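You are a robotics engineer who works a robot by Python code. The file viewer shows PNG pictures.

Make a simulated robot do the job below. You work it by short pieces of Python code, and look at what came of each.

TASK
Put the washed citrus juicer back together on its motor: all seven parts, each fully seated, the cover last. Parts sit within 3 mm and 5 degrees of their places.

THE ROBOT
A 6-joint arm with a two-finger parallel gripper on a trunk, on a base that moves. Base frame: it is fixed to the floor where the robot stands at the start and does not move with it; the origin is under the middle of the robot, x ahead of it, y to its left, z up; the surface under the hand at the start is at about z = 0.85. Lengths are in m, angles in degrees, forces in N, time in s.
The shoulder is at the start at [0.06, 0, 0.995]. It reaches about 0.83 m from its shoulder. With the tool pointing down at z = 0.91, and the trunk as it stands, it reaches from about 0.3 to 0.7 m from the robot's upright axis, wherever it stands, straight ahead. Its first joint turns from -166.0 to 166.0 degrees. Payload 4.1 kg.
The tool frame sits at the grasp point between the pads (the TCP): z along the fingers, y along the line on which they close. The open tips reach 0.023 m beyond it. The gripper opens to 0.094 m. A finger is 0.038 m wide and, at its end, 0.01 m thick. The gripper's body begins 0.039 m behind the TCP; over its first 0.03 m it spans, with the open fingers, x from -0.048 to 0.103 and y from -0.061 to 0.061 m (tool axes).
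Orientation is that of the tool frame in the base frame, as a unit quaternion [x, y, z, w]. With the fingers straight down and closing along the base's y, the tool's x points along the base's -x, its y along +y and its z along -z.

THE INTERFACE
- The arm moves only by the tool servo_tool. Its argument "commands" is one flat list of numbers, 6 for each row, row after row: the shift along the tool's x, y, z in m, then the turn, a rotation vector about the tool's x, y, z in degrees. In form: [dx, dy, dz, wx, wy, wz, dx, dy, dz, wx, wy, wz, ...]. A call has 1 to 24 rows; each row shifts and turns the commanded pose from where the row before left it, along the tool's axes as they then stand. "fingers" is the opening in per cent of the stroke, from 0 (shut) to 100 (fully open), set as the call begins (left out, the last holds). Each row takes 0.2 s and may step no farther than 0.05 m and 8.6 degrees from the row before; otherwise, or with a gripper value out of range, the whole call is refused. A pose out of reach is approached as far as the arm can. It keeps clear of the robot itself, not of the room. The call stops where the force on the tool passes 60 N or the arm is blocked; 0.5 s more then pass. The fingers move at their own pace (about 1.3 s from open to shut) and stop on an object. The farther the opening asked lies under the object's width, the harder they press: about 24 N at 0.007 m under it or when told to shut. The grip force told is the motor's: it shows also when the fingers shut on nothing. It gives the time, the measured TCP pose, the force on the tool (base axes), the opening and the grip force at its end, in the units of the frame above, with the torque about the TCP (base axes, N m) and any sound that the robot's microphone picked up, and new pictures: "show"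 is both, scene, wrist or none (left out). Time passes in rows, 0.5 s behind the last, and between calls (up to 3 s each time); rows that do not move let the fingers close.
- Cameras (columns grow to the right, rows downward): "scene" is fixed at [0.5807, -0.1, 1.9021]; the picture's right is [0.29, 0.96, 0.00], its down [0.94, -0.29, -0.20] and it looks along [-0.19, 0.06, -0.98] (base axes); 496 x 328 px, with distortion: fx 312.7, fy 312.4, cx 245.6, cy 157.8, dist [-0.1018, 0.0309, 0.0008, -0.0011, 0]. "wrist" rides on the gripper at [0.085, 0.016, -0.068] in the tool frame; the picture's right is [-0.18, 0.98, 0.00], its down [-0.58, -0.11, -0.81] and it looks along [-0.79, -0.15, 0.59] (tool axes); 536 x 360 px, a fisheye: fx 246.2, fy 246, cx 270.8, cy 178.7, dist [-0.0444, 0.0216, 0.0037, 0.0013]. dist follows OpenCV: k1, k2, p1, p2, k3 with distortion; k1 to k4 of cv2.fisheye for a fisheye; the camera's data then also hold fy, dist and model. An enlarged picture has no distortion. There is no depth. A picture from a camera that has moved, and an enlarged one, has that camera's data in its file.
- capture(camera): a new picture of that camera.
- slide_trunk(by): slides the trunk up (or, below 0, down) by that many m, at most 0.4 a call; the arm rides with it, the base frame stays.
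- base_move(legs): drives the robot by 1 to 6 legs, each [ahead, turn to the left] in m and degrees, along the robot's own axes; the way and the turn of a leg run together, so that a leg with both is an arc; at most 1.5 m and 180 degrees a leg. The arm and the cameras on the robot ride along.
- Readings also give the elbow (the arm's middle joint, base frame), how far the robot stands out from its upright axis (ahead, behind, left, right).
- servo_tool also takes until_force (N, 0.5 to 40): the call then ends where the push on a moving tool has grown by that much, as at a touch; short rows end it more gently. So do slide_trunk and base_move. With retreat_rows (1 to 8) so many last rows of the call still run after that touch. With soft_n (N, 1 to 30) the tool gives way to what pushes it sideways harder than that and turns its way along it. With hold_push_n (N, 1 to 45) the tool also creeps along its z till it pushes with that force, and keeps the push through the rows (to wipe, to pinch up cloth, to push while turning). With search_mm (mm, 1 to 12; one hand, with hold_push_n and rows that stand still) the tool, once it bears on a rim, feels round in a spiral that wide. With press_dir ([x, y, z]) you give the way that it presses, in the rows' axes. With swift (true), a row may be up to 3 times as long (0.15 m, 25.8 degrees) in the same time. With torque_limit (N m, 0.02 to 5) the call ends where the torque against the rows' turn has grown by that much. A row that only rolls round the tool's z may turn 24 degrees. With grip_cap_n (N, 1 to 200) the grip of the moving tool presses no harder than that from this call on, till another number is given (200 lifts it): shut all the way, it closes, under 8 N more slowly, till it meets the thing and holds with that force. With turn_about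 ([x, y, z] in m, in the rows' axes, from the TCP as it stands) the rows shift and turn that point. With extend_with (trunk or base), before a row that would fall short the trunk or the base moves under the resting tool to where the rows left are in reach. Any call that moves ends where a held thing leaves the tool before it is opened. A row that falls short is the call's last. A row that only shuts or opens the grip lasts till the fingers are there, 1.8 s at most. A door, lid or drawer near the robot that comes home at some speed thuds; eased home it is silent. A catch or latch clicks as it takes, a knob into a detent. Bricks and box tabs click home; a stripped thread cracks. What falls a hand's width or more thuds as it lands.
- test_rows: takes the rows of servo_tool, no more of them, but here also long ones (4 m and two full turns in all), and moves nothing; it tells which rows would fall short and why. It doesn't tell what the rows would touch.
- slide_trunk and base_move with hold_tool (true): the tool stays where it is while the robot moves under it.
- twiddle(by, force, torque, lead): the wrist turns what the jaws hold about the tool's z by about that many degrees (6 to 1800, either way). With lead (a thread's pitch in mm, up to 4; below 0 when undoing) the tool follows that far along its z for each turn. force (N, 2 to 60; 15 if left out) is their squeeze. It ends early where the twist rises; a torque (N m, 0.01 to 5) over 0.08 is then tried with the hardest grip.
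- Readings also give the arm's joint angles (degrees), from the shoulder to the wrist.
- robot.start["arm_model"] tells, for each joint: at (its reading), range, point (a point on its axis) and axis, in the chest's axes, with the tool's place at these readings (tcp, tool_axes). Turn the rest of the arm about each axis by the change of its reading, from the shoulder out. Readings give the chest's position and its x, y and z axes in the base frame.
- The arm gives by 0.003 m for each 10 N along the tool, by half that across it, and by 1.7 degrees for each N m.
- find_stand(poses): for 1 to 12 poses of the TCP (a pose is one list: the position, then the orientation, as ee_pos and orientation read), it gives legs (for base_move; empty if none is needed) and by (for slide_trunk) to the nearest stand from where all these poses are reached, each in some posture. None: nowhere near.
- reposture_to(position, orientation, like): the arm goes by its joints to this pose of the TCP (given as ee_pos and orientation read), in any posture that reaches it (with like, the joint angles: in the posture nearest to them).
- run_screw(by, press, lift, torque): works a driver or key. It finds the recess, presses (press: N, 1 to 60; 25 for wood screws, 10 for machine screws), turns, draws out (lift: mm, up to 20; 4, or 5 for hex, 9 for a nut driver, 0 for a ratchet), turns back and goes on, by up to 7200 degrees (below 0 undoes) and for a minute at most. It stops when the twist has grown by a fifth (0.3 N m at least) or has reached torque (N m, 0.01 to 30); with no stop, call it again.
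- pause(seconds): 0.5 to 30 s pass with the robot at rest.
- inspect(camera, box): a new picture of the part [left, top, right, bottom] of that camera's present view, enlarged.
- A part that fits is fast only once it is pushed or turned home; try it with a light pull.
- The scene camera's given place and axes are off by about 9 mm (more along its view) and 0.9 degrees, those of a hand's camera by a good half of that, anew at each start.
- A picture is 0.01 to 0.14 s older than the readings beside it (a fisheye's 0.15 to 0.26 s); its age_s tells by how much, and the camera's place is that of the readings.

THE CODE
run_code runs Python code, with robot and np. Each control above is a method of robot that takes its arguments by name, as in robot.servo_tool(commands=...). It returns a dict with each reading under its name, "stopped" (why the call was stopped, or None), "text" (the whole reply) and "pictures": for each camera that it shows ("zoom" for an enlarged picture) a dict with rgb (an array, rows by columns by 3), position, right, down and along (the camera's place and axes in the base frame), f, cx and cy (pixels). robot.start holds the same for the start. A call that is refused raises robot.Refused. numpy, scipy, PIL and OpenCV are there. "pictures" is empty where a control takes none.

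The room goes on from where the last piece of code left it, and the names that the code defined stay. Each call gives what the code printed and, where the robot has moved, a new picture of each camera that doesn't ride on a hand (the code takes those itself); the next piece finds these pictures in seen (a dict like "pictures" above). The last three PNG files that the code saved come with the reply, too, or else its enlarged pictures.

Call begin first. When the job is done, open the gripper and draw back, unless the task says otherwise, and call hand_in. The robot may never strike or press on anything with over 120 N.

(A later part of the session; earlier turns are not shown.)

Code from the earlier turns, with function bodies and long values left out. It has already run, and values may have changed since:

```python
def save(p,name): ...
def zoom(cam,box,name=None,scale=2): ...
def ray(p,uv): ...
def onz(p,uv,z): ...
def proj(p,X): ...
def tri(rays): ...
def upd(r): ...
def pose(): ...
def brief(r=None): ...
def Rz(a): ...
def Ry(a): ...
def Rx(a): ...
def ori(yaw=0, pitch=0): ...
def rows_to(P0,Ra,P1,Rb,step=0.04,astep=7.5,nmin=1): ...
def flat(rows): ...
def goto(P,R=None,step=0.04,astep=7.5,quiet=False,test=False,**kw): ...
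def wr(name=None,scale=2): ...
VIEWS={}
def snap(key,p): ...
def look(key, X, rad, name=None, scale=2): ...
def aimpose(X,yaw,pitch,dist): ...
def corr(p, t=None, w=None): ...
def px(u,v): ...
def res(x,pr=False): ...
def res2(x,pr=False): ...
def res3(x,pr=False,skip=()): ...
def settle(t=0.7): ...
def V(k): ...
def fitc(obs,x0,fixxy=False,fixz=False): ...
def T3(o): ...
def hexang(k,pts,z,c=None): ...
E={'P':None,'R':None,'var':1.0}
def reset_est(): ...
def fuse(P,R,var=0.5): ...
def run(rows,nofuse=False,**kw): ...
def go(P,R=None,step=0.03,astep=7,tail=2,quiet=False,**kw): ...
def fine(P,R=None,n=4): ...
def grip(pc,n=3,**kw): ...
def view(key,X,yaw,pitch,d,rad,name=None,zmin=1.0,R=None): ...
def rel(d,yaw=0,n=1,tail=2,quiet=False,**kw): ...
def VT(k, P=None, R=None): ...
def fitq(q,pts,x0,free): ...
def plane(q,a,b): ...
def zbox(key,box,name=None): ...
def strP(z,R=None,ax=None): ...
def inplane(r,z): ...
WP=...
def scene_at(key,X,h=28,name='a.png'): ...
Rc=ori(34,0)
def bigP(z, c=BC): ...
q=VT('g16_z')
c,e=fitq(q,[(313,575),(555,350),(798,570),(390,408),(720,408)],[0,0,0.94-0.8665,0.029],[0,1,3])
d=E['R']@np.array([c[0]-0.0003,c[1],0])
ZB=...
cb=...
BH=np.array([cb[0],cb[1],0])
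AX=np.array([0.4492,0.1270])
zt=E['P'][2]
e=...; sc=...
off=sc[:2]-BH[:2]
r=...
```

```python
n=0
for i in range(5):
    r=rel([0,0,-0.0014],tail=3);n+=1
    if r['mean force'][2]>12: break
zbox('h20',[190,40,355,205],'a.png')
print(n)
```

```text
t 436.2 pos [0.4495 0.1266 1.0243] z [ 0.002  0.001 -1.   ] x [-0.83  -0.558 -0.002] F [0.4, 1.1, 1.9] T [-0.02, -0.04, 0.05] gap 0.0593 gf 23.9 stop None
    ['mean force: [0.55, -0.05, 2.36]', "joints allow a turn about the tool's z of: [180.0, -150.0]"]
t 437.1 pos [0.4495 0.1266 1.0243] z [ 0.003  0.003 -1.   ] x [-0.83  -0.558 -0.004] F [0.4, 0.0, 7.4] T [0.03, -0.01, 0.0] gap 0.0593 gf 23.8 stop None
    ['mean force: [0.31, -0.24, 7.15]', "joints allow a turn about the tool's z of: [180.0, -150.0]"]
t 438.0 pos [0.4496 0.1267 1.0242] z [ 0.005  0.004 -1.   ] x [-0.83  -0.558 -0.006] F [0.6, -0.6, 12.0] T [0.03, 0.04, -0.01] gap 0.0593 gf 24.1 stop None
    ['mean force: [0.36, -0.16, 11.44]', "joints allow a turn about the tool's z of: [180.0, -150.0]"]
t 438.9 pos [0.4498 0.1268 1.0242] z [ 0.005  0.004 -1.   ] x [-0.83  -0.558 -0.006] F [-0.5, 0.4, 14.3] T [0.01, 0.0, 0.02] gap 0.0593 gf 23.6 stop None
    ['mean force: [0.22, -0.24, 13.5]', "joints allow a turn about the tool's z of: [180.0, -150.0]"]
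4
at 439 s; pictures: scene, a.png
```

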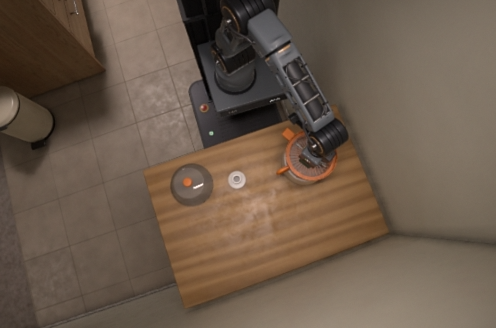

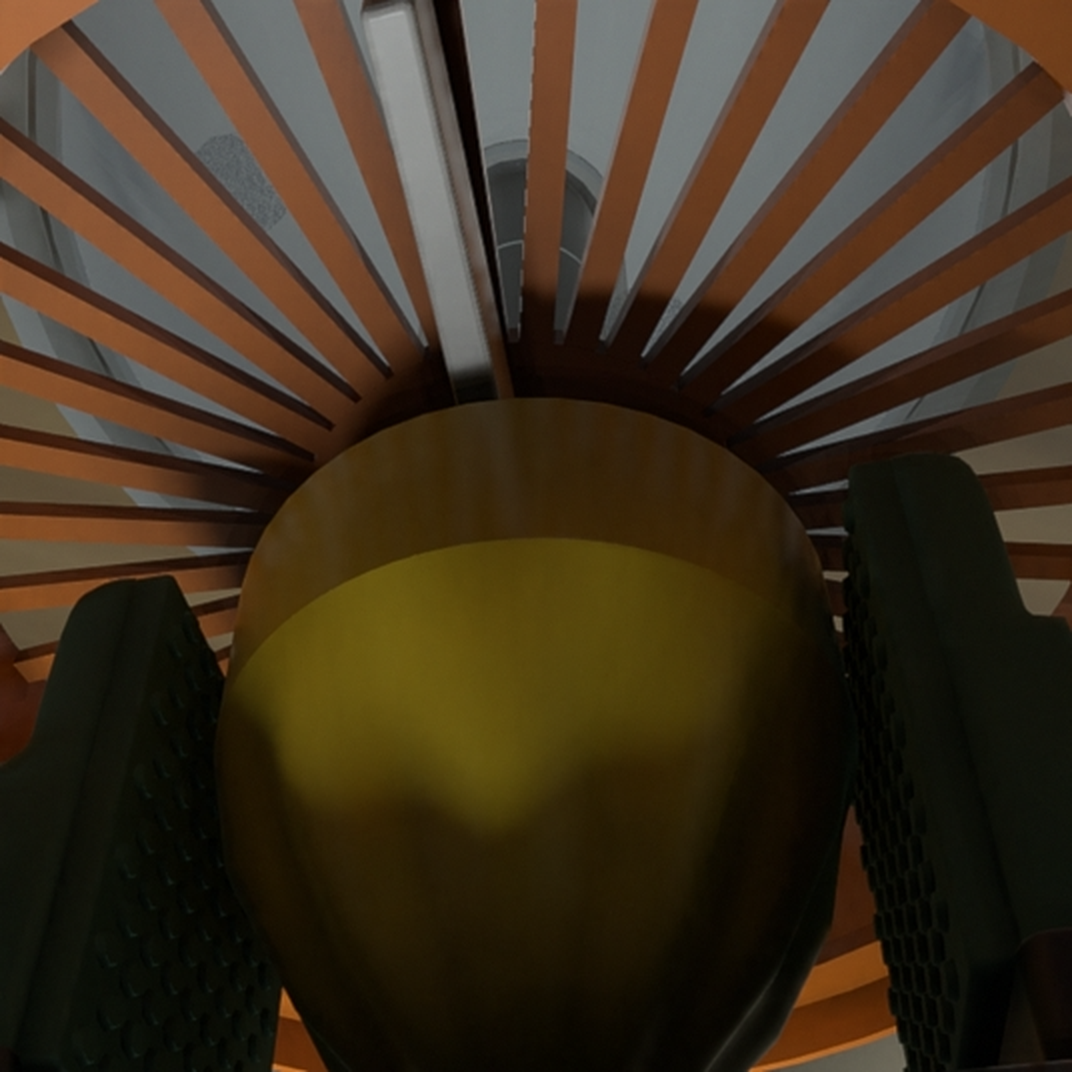

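```python
rel([0,0,0.0054],tail=3)
grip(80,n=4);reset_est()
go([*E['P'][:2],1.12],step=0.012)
grip(100,n=2)
view('a9',[*AX,1.015],0,0,0.26,0.10,'a.png',zmin=1.11)
view('a10',[*AX,1.01],90,-30,0.28,0.10,'b.png',zmin=1.07)
```

```text
t 439.8 pos [0.4498 0.1268 1.0243] z [ 0.001  0.002 -1.   ] x [-0.83  -0.558 -0.002] F [0.5, -1.1, 2.1] T [-0.03, 0.02, -0.02] gap 0.0593 gf 24.0 stop None
    ['mean force: [0.17, 0.05, 2.82]', "joints allow a turn about the tool's z of: [180.0, -150.0]"]
t 441.4 pos [0.4484 0.1277 1.0232] z [ 0.001  0.002 -1.   ] x [-0.83  -0.558 -0.002] F [0.0, 0.7, 0.2] T [0.03, 0.03, 0.0] gap 0.075 gf 0.1 stop None
    ['mean force: [0.2, 0.11, 0.65]', "joints allow a turn about the tool's z of: [180.0, -150.0]"]
t 443.8 pos [0.45   0.1269 1.1226] z [ 0.001  0.002 -1.   ] x [-0.83  -0.558 -0.002] F [0.1, 0.0, 1.0] T [0.01, 0.01, 0.02] gap 0.075 gf 0.0 stop None
    ['mean force: [0.04, 0.13, 0.14]', "joints allow a turn about the tool's z of: [180.0, -150.0]"]
   est [0.4494 0.1272 1.1216]
t 445.0 pos [0.4501 0.1269 1.1223] z [ 0.001  0.002 -1.   ] x [-0.83  -0.558 -0.002] F [0.6, -0.2, 0.1] T [0.03, 0.03, -0.04] gap 0.094 gf 0.0 stop None
    ['mean force: [-0.03, 0.18, 0.13]', "joints allow a turn about the tool's z of: [180.0, -150.0]"]
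t 447.1 pos [0.3635 0.1426 1.1389] z [-0.006 -0.    -1.   ] x [-1.    -0.002  0.006] F [0.5, -0.1, 1.2] T [0.02, -0.02, 0.01] gap 0.094 gf 0.0 stop None
    ['mean force: [-0.21, -0.34, 0.09]']
t 451.2 pos [ 0.4301 -0.0282  1.0811] z [ 0.003  0.499 -0.867] x [ 0.004 -0.867 -0.499] F [0.3, 0.3, -0.9] T [-0.01, -0.02, 0.01] gap 0.094 gf 0.0 stop None
    ['mean force: [0.08, -0.48, 0.11]']
at 451 s; pictures: scene, a.png, b.png
```

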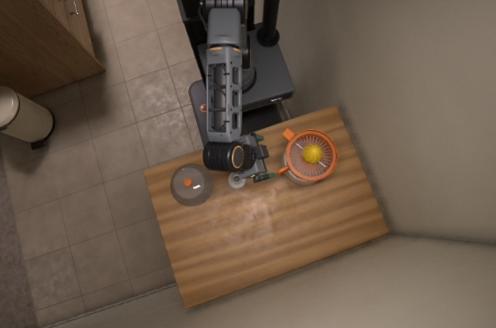

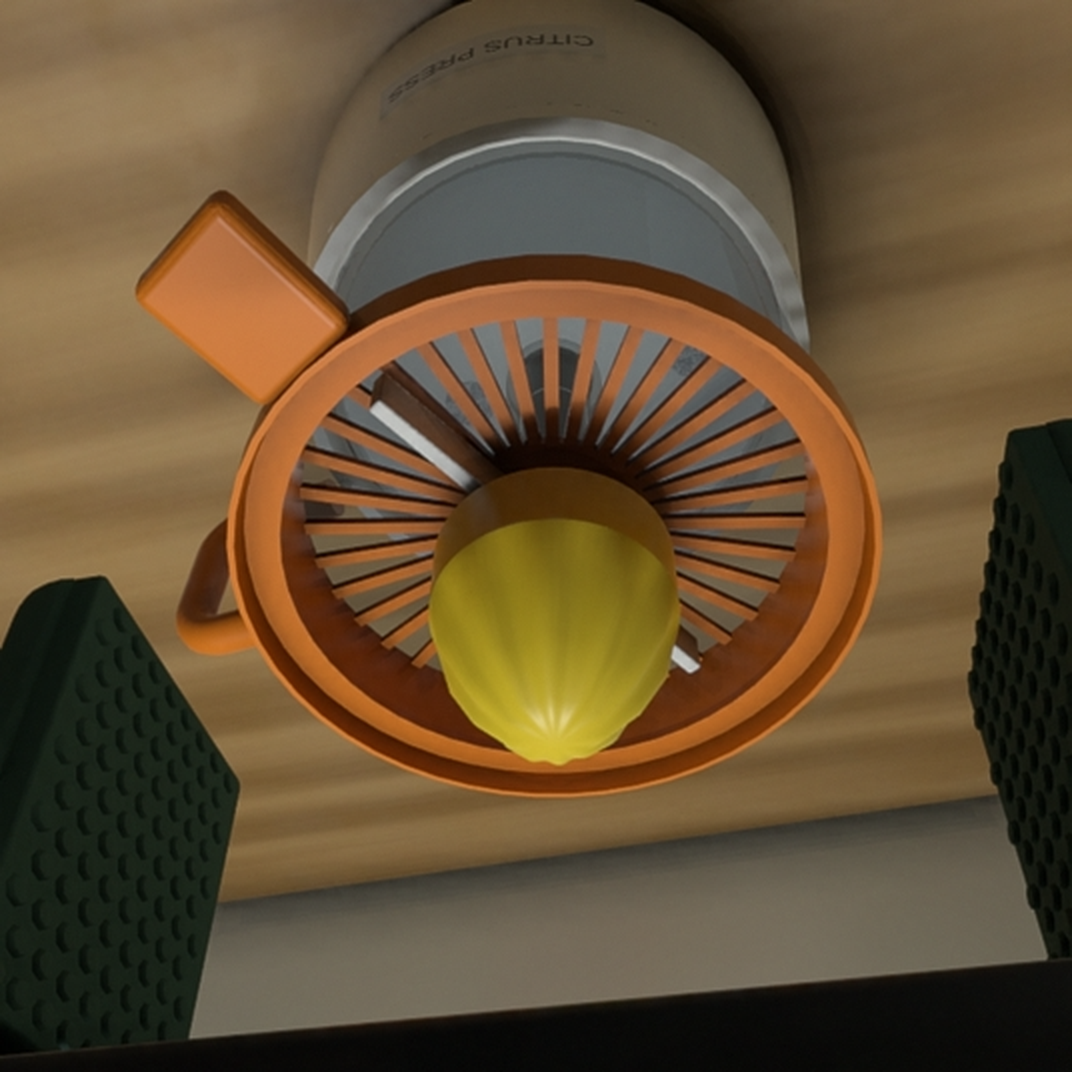

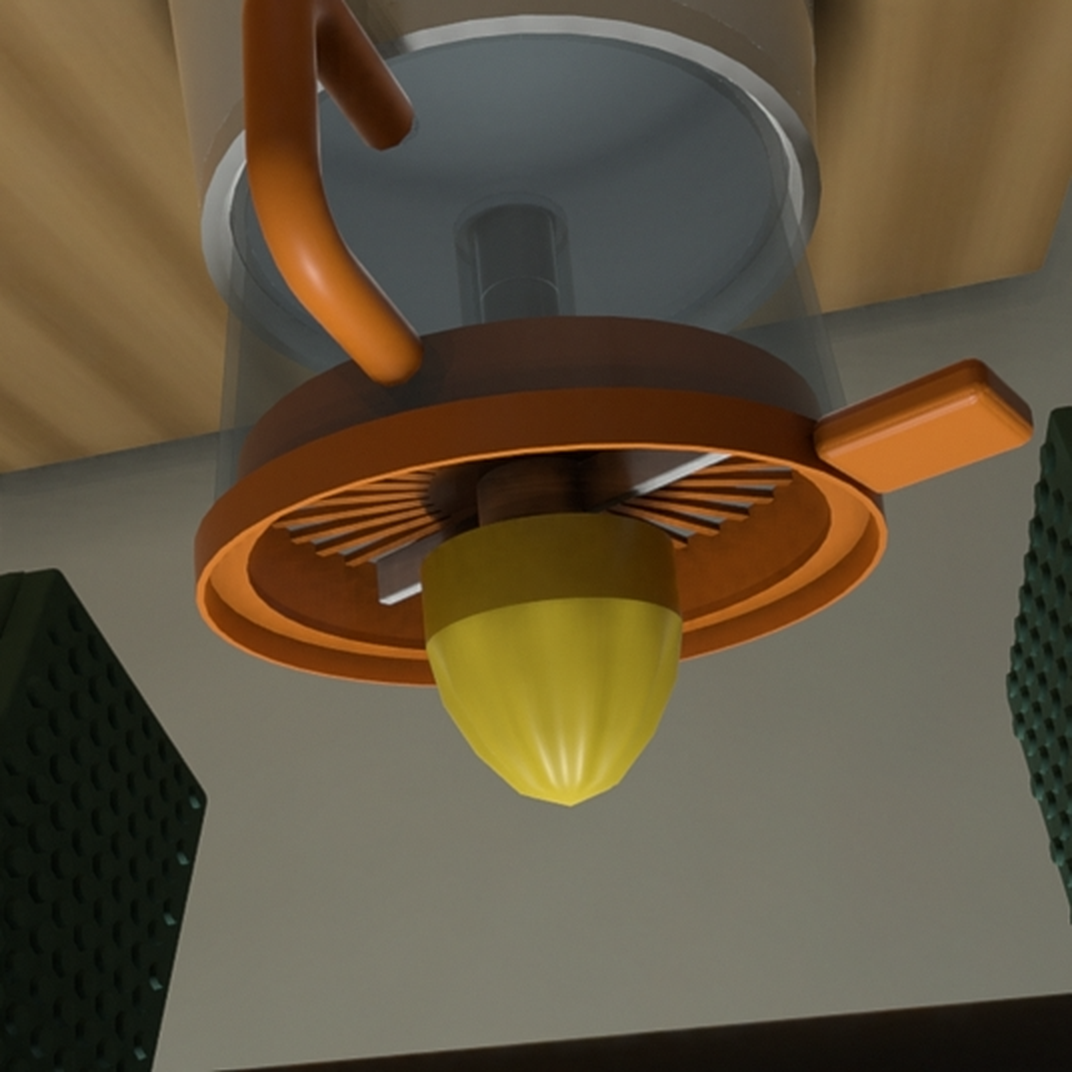

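```python
print('tip',T3({'a9':(553,741),'a10':(570,803)}))
print('lip',fitc({'a9':[(227,545),(557,281),(882,535),(560,798)],'a10':[(195,597),(888,532),(560,444),(400,686)]},[*AX,1.006,0.0758]))
print('lip in',fitc({'a9':[(234,545),(875,535),(560,793)],'a10':[(201,597),(882,532),(560,448)]},[*AX,1.0072,0.0738],fixz=True))
CV=np.array([0.4121,-0.2531])
go([0.42,-0.12,1.09],ori(45,0),quiet=True,fingers=55)
go([*CV,1.03],ori(0,0))
fine([*CV,0.985],ori(0,0))
settle(0.5);snap('g17',wr('a.png'));look('g17_z',[*CV,0.92],0.035,'b.png');look('g17_w',[*CV,0.88],0.11,'c.png')
```

```text
tip (array([0.4486, 0.1285, 1.0545]), array([0.41, 0.41]))
lip (array([0.4511, 0.1279, 1.0065, 0.0761]), np.float64(0.66))
lip in (array([0.4502, 0.1276, 1.0072, 0.0747]), np.float64(0.87))
t 455.5 pos [ 0.4119 -0.2523  1.0312] z [-0.002  0.004 -1.   ] x [-1.    -0.004  0.002] F [-0.4, 0.5, -0.9] T [-0.02, 0.01, 0.02] gap 0.0522 gf 0.0 stop None
    ['mean force: [-0.17, -0.06, 0.11]', "joints allow a turn about the tool's z of: [200.0, -130.0]"]
   est [ 0.412  -0.2526  1.0308]
t 458.5 pos [ 0.414  -0.2538  0.9853] z [-0.002 -0.002 -1.   ] x [-1.     0.     0.002] F [0.0, 0.1, -0.6] T [0.04, 0.0, -0.01] gap 0.0522 gf 0.0 stop None
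    ["joints allow a turn about the tool's z of: [200.0, -130.0]"]
   est [ 0.4121 -0.2531  0.985 ]
at 459 s; pictures: scene, a.png, b.png, c.png
```

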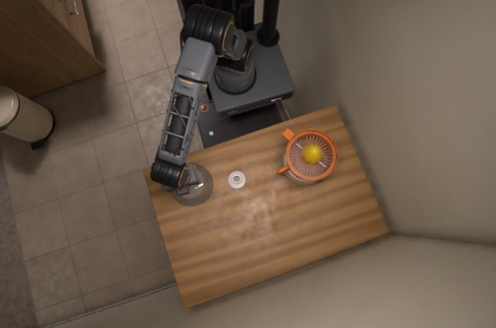

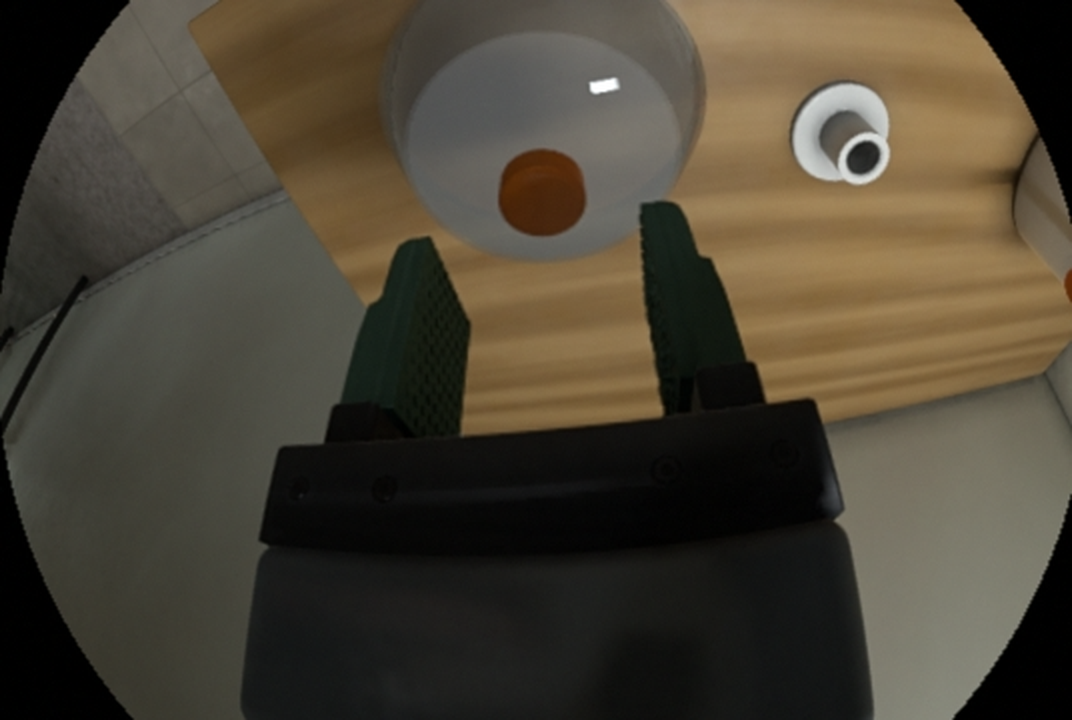

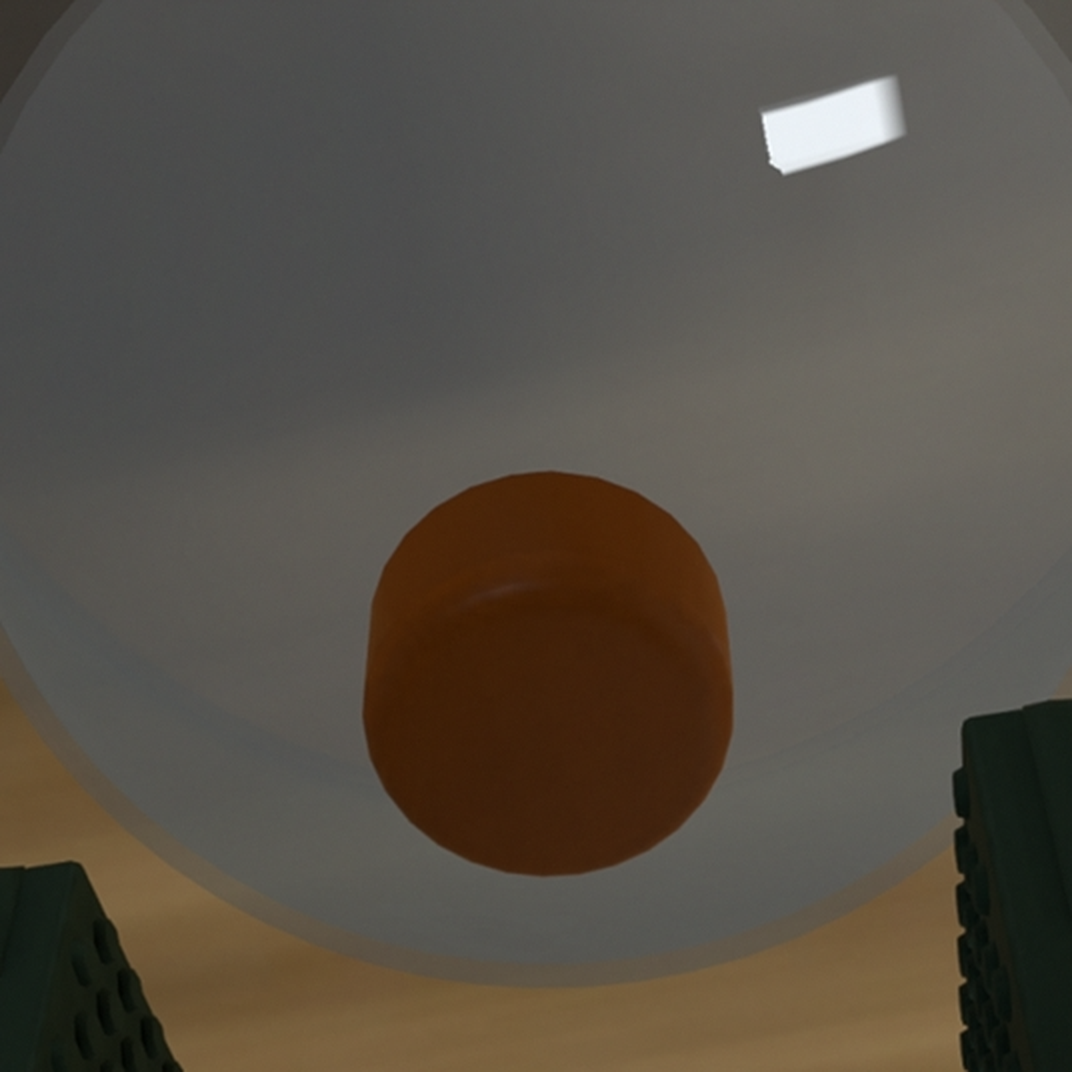

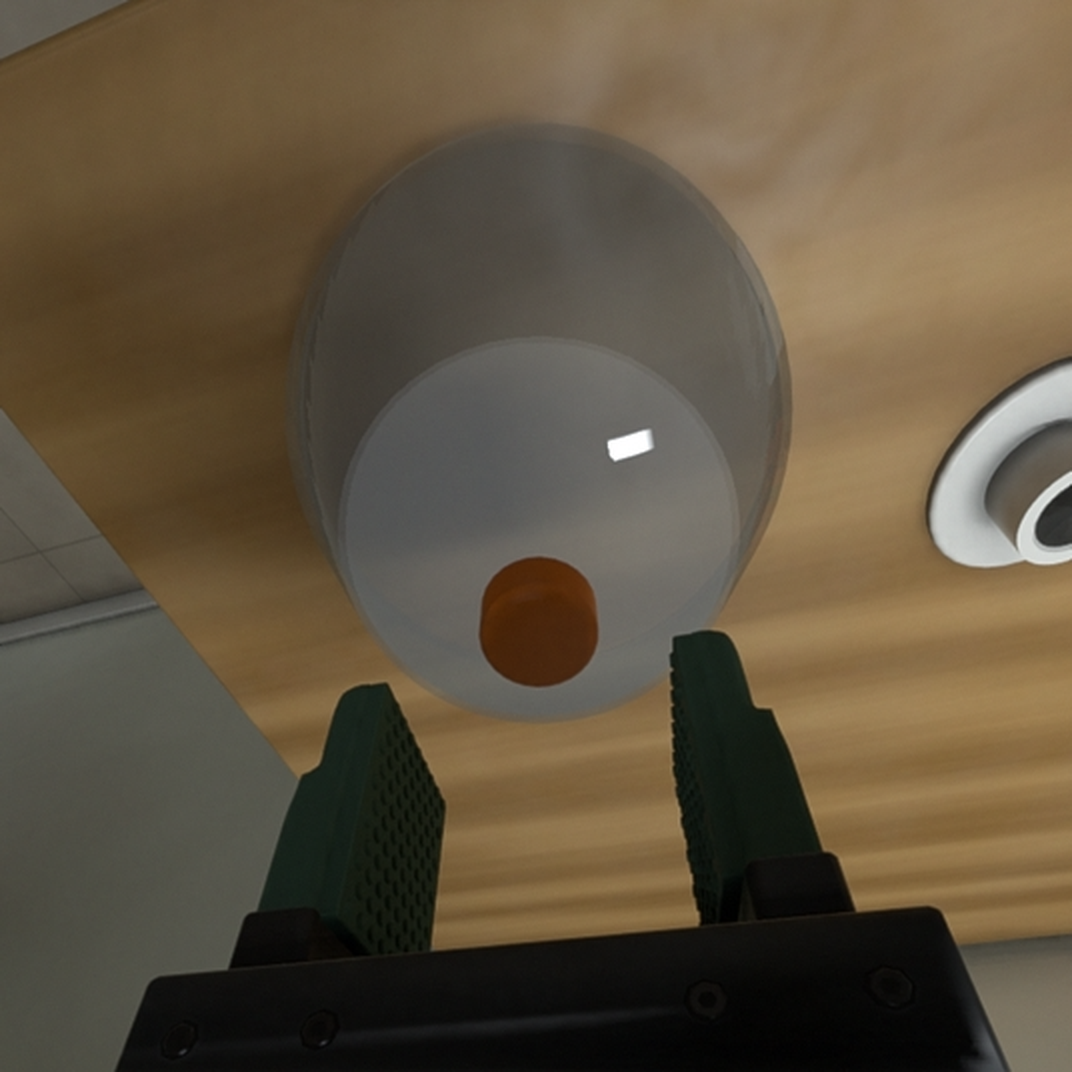

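```python
c,e=fitq(VT('g17_z'),[(363,715),(734,712),(548,877),(420,832),(680,828)],[0,0,0.985-0.9319,0.014],[0,1,3]);print(c,e)
print('top',fitq(VT('g17_w'),[(338,535),(540,337),(740,530),(540,722)],[0,0,0.985-0.9051,0.05],[0,1,3]))
print('bot',fitq(VT('g17_w'),[(287,410),(540,124),(793,405)],[0,0,0.985-0.8487,0.07],[0,1,3]))
d=E['R']@np.array([c[0]-0.0003,c[1],0]);print(d)
r=go([*(E['P'][:2]+d[:2]),0.935],ori(0,0),step=0.004,until_force=2.5)
if not r['stopped']:
    grip(0,n=4);settle(0.5);brief();ZK=(pose()[0][2]+E['P'][2])/2;Rk=pose()[1]
    zbox('h21',[130,0,410,230],'a.png')
    rel([0,0,0.04],n=6);settle(0.7)
    zbox('h22',[130,0,410,230],'b.png')
```

```text
[ 0.0017 -0.0005  0.0531  0.0138] 0.05
top (array([ 0.0016, -0.0006,  0.0799,  0.0498]), np.float64(0.15))
bot (array([-0.0018, -0.0009,  0.1363,  0.0755]), np.float64(0.0))
[-0.0014 -0.0005 -0.    ]
t 462.5 pos [ 0.4115 -0.2535  0.9374] z [ 0.    -0.002 -1.   ] x [-1.  0. -0.] F [0.2, 0.7, 0.6] T [0.01, 0.0, -0.03] gap 0.0522 gf 0.0 stop stopped in row 15: the force on the tool changed by as much as was asked; the commanded pose now lies on the row's line, as far along as the tool got
    ['mean force: [0.92, -0.1, 1.32]', "joints allow a turn about the tool's z of: [200.0, -130.0]", "stopped in row 15: the force on the tool changed by as much as was asked; the commanded pose now lies on the row's line, as far along as the tool got"]
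   est [ 0.4115 -0.2535  0.9374]
at 462 s; pictures: scene
```

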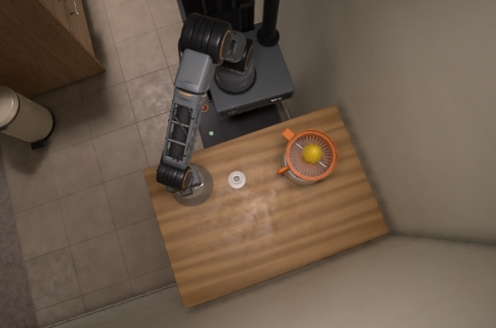

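```python
settle(0.7);brief()
zbox('h21',[130,0,410,230],'a.png');wr('b.png')
```

```text
t 463.2 pos [ 0.4115 -0.2535  0.9374] z [ 0.    -0.002 -1.   ] x [-1.  0. -0.] F [0.2, 1.5, -0.4] T [-0.02, -0.03, -0.03] gap 0.0522 gf 0.0 stop None
    ['mean force: [0.09, -0.23, 0.39]']
at 463 s; pictures: scene, a.png, b.png
```

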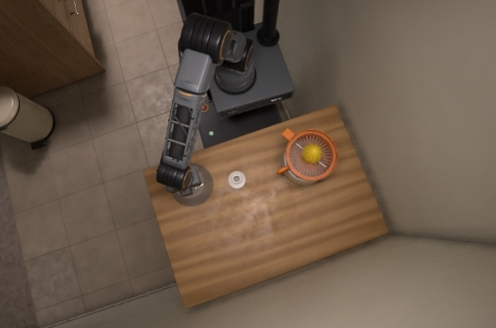

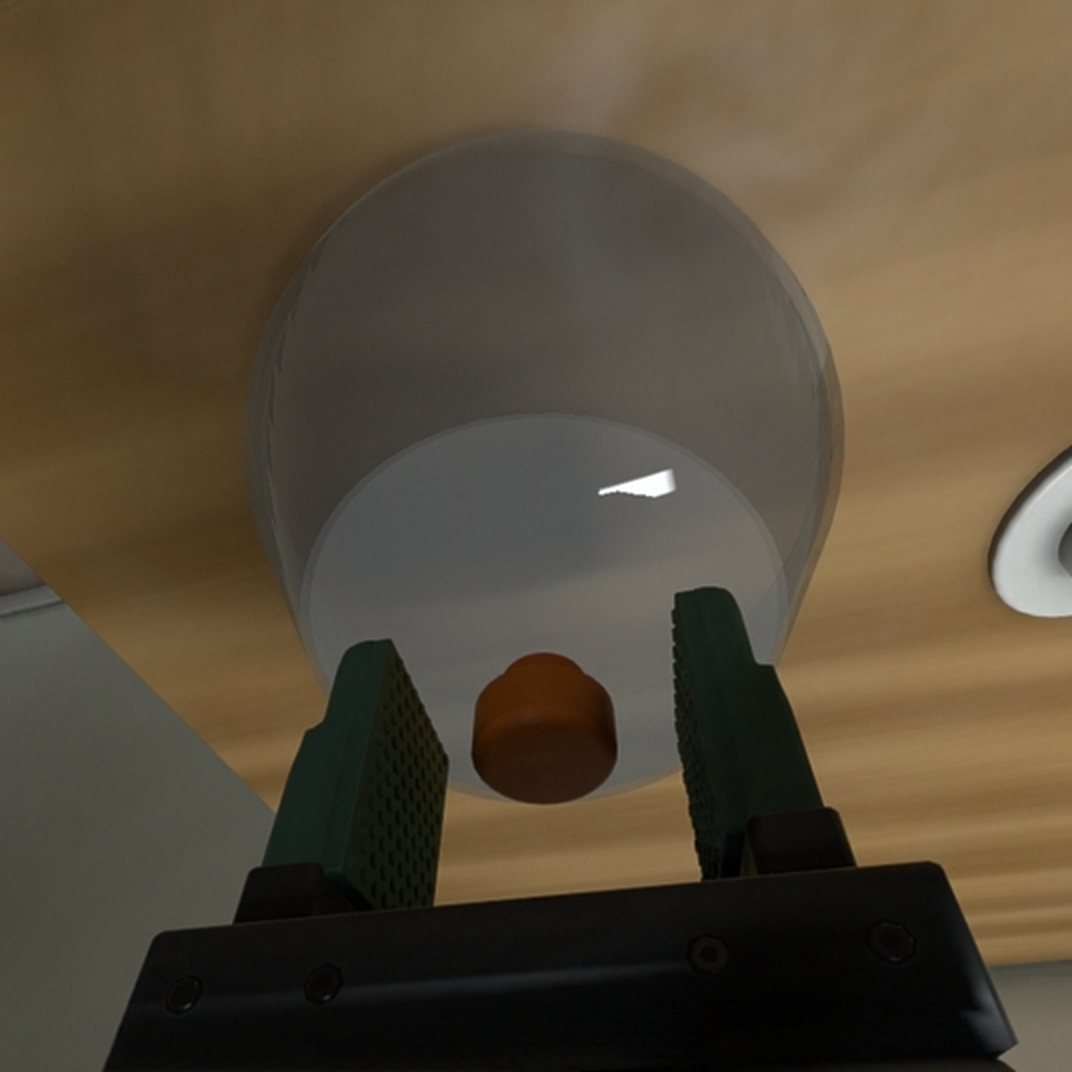

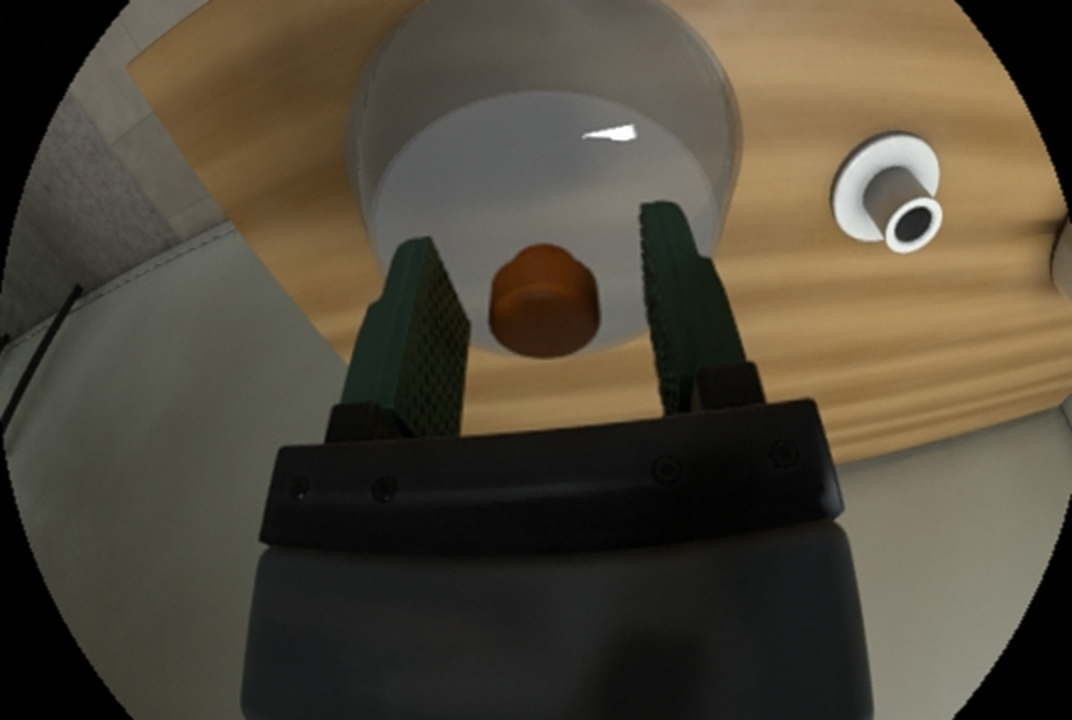

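```python
rel([0,0,0.002],quiet=True)
grip(0,n=4);settle(0.5);brief();ZK=(pose()[0][2]+E['P'][2])/2;Rk=pose()[1]
zbox('h21',[130,0,410,230],'a.png')
rel([0,0,0.04],n=6);settle(0.7);brief()
zbox('h22',[130,0,410,230],'b.png');print(ZK)
```

```text
t 465.5 pos [ 0.411  -0.2542  0.9393] z [ 0.    -0.002 -1.   ] x [-1.  0. -0.] F [0.2, 0.4, -0.2] T [-0.06, 0.01, -0.01] gap 0.0271 gf 23.9 stop None
    ['mean force: [0.33, -0.1, 0.07]', "joints allow a turn about the tool's z of: [200.0, -130.0]"]
t 466.0 pos [ 0.411  -0.2542  0.9393] z [ 0.    -0.002 -1.   ] x [-1.  0. -0.] F [-0.7, -0.1, 0.2] T [0.01, 0.01, 0.0] gap 0.0271 gf 24.3 stop None
    ['mean force: [-0.3, -0.01, 0.6]']
t 467.7 pos [ 0.4117 -0.254   0.978 ] z [ 0.    -0.002 -1.   ] x [-1.  0. -0.] F [0.4, 0.2, -0.4] T [-0.03, -0.02, 0.0] gap 0.0271 gf 24.0 stop None
    ['mean force: [-0.39, 0.07, -0.83]', "joints allow a turn about the tool's z of: [200.0, -130.0]"]
t 468.4 pos [ 0.4117 -0.2539  0.9778] z [ 0.    -0.002 -1.   ] x [-1.  0. -0.] F [0.4, 0.2, -1.1] T [-0.01, 0.05, 0.01] gap 0.0271 gf 23.5 stop None
    ['mean force: [0.0, 0.09, -0.97]']
0.93935
at 468 s; pictures: scene, a.png, b.png
```

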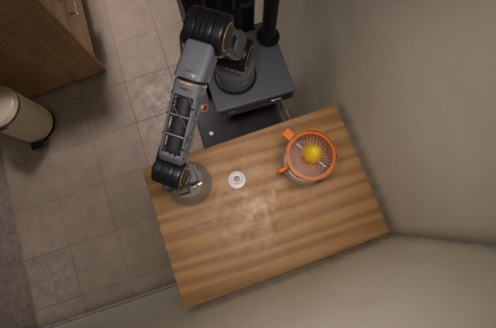

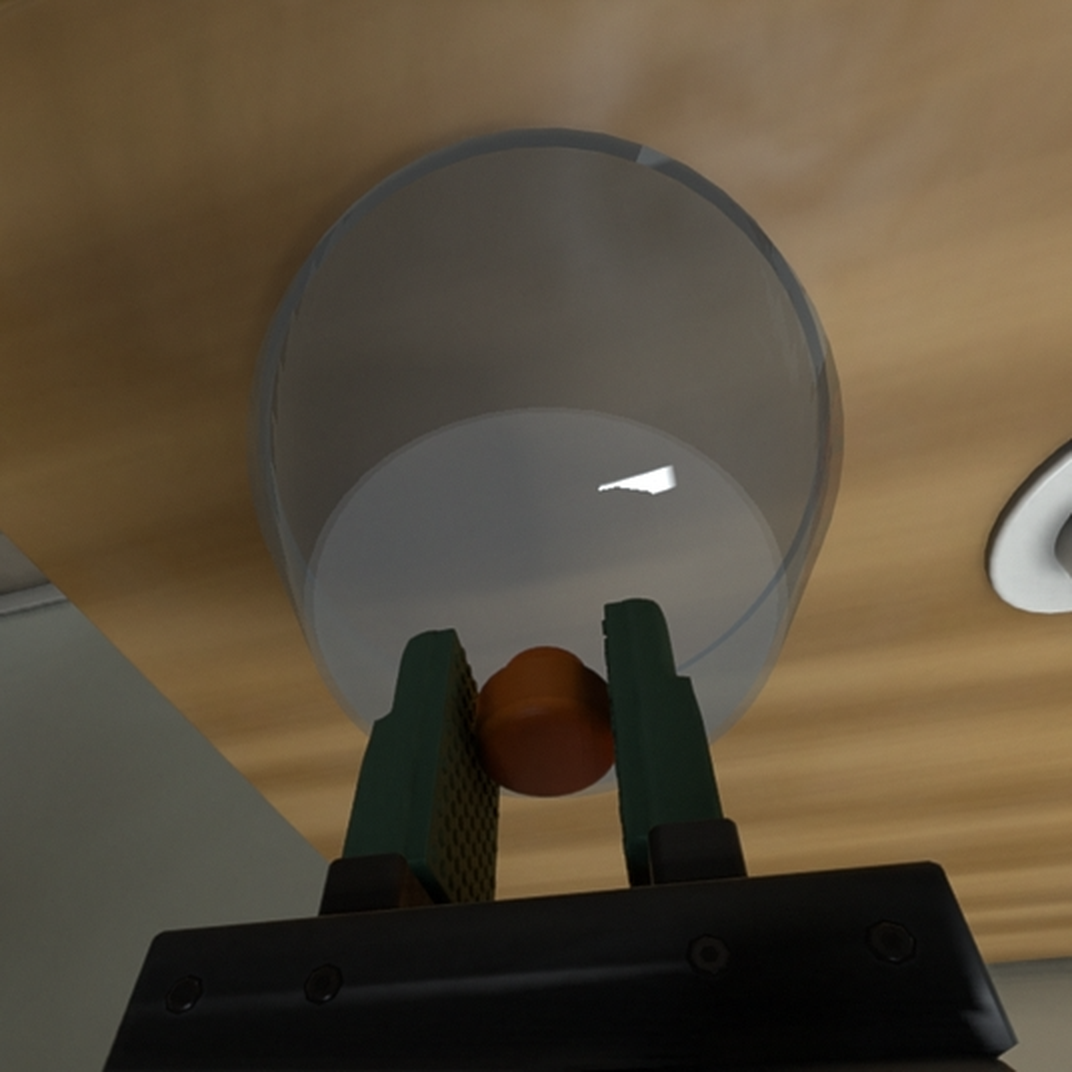

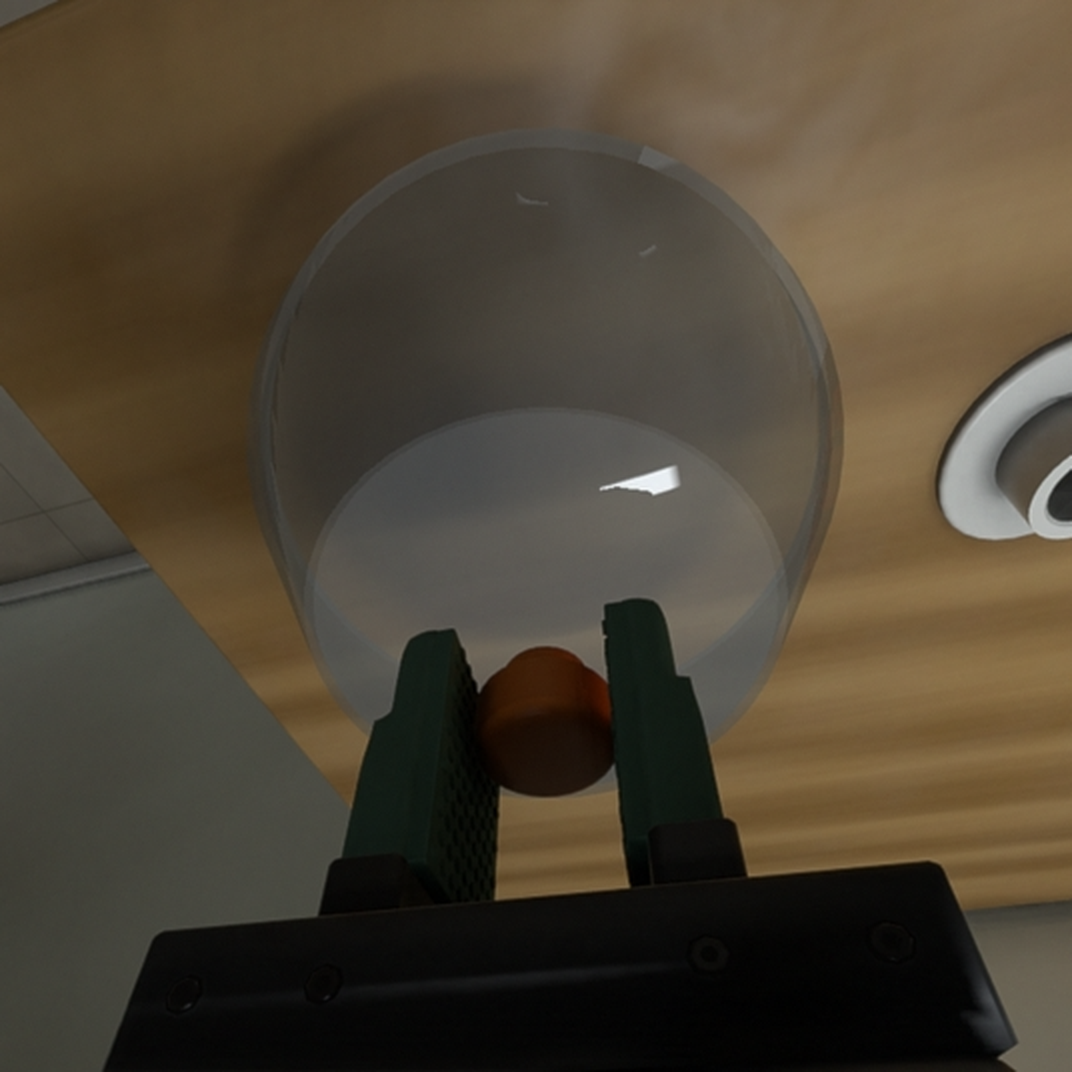

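```python
q=VT('h22')
print('top',fitq(q,[(303,605),(547,407),(790,595),(547,798),(400,447),(700,451)],[0,0,ZK-0.9051,0.05],[0,1,3]))
print('bot in',fitq(q,[(548,147),(400,186),(700,193),(278,440),(817,430)],[0,0,ZK-0.8487,0.07],[0,1,3]))
print('bot out',fitq(q,[(548,128),(400,167),(700,172),(265,440),(830,430)],[0,0,ZK-0.8487,0.07],[0,1,3]))
KH=np.array([0.0012,0.0,0])
LIP=np.array([0.4503,0.1274])
Rk2=Rz(10)@Rk
go([*E['P'][:2],1.175],step=0.02,quiet=True)
go([*(LIP-(Rk2@KH)[:2]),1.175],Rk2,step=0.02)
r=go([*(LIP-(Rk2@KH)[:2]),1.115],Rk2,step=0.006,until_force=3)
fine([*(LIP-(Rk2@KH)[:2]),1.11],Rk2)
settle(0.5);zbox('h23',[130,0,410,230],'a.png');VIEWS['s6']=zoom('scene',[275,110,355,190],'c.png')
```

```text
top (array([-0.0011, -0.0002,  0.0343,  0.0506]), np.float64(0.19))
bot in (array([0.0019, 0.0007, 0.0907, 0.0683]), np.float64(0.26))
bot out (array([0.0008, 0.0005, 0.0907, 0.0716]), np.float64(0.17))
t 475.4 pos [0.452  0.1271 1.1745] z [ 0.    -0.002 -1.   ] x [-0.985 -0.175  0.   ] F [-0.5, 0.2, -0.1] T [0.02, -0.02, 0.03] gap 0.0271 gf 24.2 stop None
    ['mean force: [-0.46, 0.85, -0.91]', "joints allow a turn about the tool's z of: [160.0, -180.0]"]
   est [0.4518 0.1273 1.1747]
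t 478.4 pos [0.4519 0.1276 1.114 ] z [ 0.    -0.002 -1.   ] x [-0.985 -0.175  0.   ] F [0.2, -1.6, -0.5] T [0.0, -0.01, 0.0] gap 0.0271 gf 23.7 stop None
    ['mean force: [0.09, -0.15, -0.86]', "joints allow a turn about the tool's z of: [160.0, -180.0]"]
   est [0.4517 0.1276 1.1145]
t 480.9 pos [0.4519 0.1268 1.1093] z [-0.002 -0.002 -1.   ] x [-0.985 -0.175  0.002] F [0.2, 0.3, -1.3] T [0.02, 0.0, 0.02] gap 0.0271 gf 23.7 stop None
    ["joints allow a turn about the tool's z of: [160.0, -180.0]"]
   est [0.4515 0.1276 1.11  ]
at 481 s; pictures: scene, a.png, c.png
```

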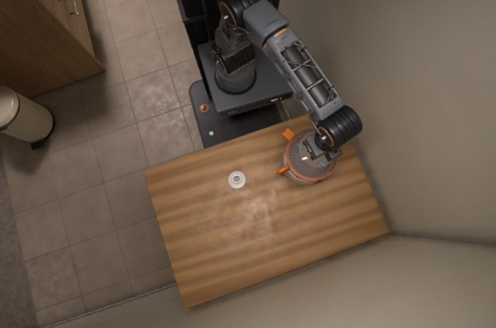

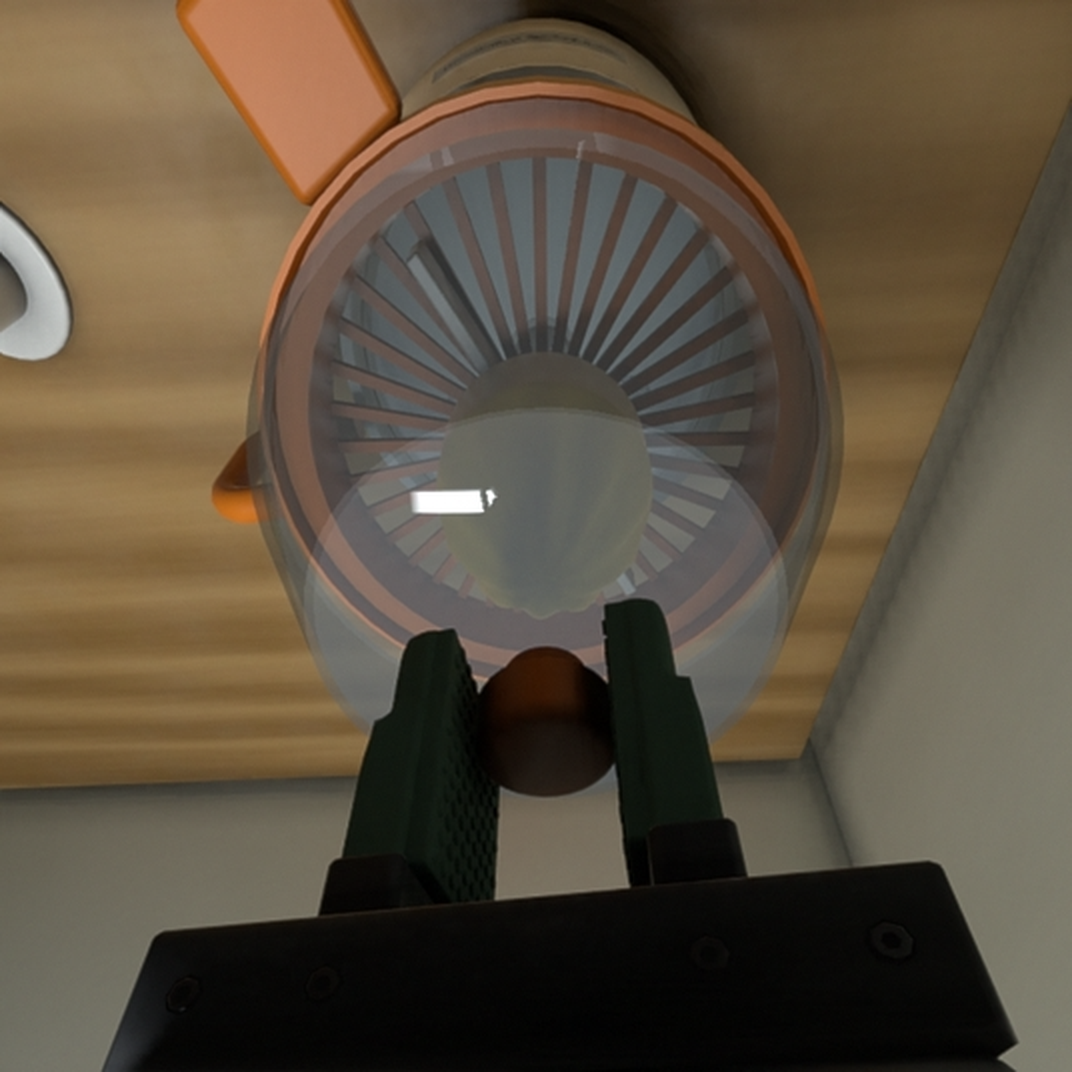

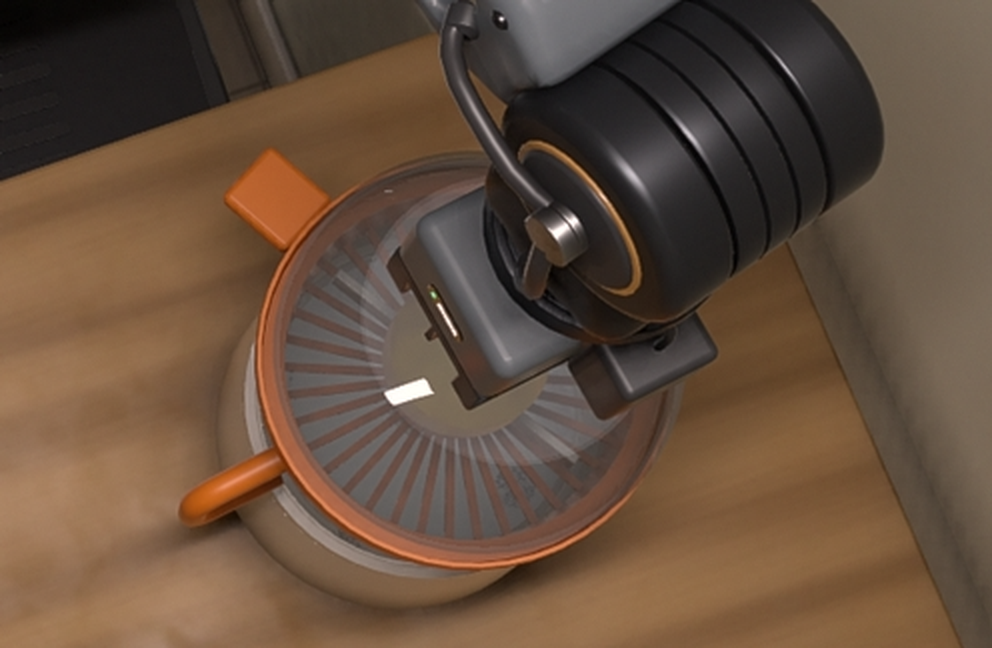

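```python
q=VT('h23');zt=E['P'][2]
lp,e=fitq(q,[(545,79),(400,120),(690,119),(300,222),(795,237),(268,315),(820,312)],[0,0,zt-1.007,0.0758],[0,1,3]);print(lp,e)
lp2,e=fitq(q,[(545,79),(400,120),(690,119),(300,222),(795,237),(268,315),(820,312)],[0,0,zt-1.007,0.0758],[0,1]);print(lp2,e)
off=lp2[:2]-np.array([0.0008,0.0004]);print(off)
off=np.clip(off,-0.002,0.002)
rel(E['R']@np.array([*off,0]),quiet=True)
r=rel([0,0,1.085-E['P'][2]],n=18,until_force=4)
settle(0.7);brief();zbox('h24',[130,0,410,230],'a.png')
```

```text
[0.0034 0.0002 0.103  0.0739] 0.17
[ 0.001  -0.0002  0.103   0.0758] 0.47
[ 0.0002 -0.0006]
t 486.2 pos [0.4517 0.1271 1.0896] z [-0.002 -0.002 -1.   ] x [-0.985 -0.175  0.002] F [1.1, 0.7, 0.7] T [-0.07, 0.0, 0.01] gap 0.0271 gf 24.1 stop stopped in row 18: the force on the tool changed by as much as was asked; the commanded pose now lies on the row's line, as far along as the tool got
    ["joints allow a turn about the tool's z of: [160.0, -180.0]", "stopped in row 18: the force on the tool changed by as much as was asked; the commanded pose now lies on the row's line, as far along as the tool got"]
t 486.9 pos [0.4517 0.1271 1.0896] z [-0.002 -0.002 -1.   ] x [-0.985 -0.175  0.002] F [0.6, -0.9, 0.4] T [0.0, -0.01, -0.01] gap 0.0271 gf 24.3 stop None
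    ['mean force: [0.22, -0.13, 0.4]']
at 487 s; pictures: scene, a.png
```

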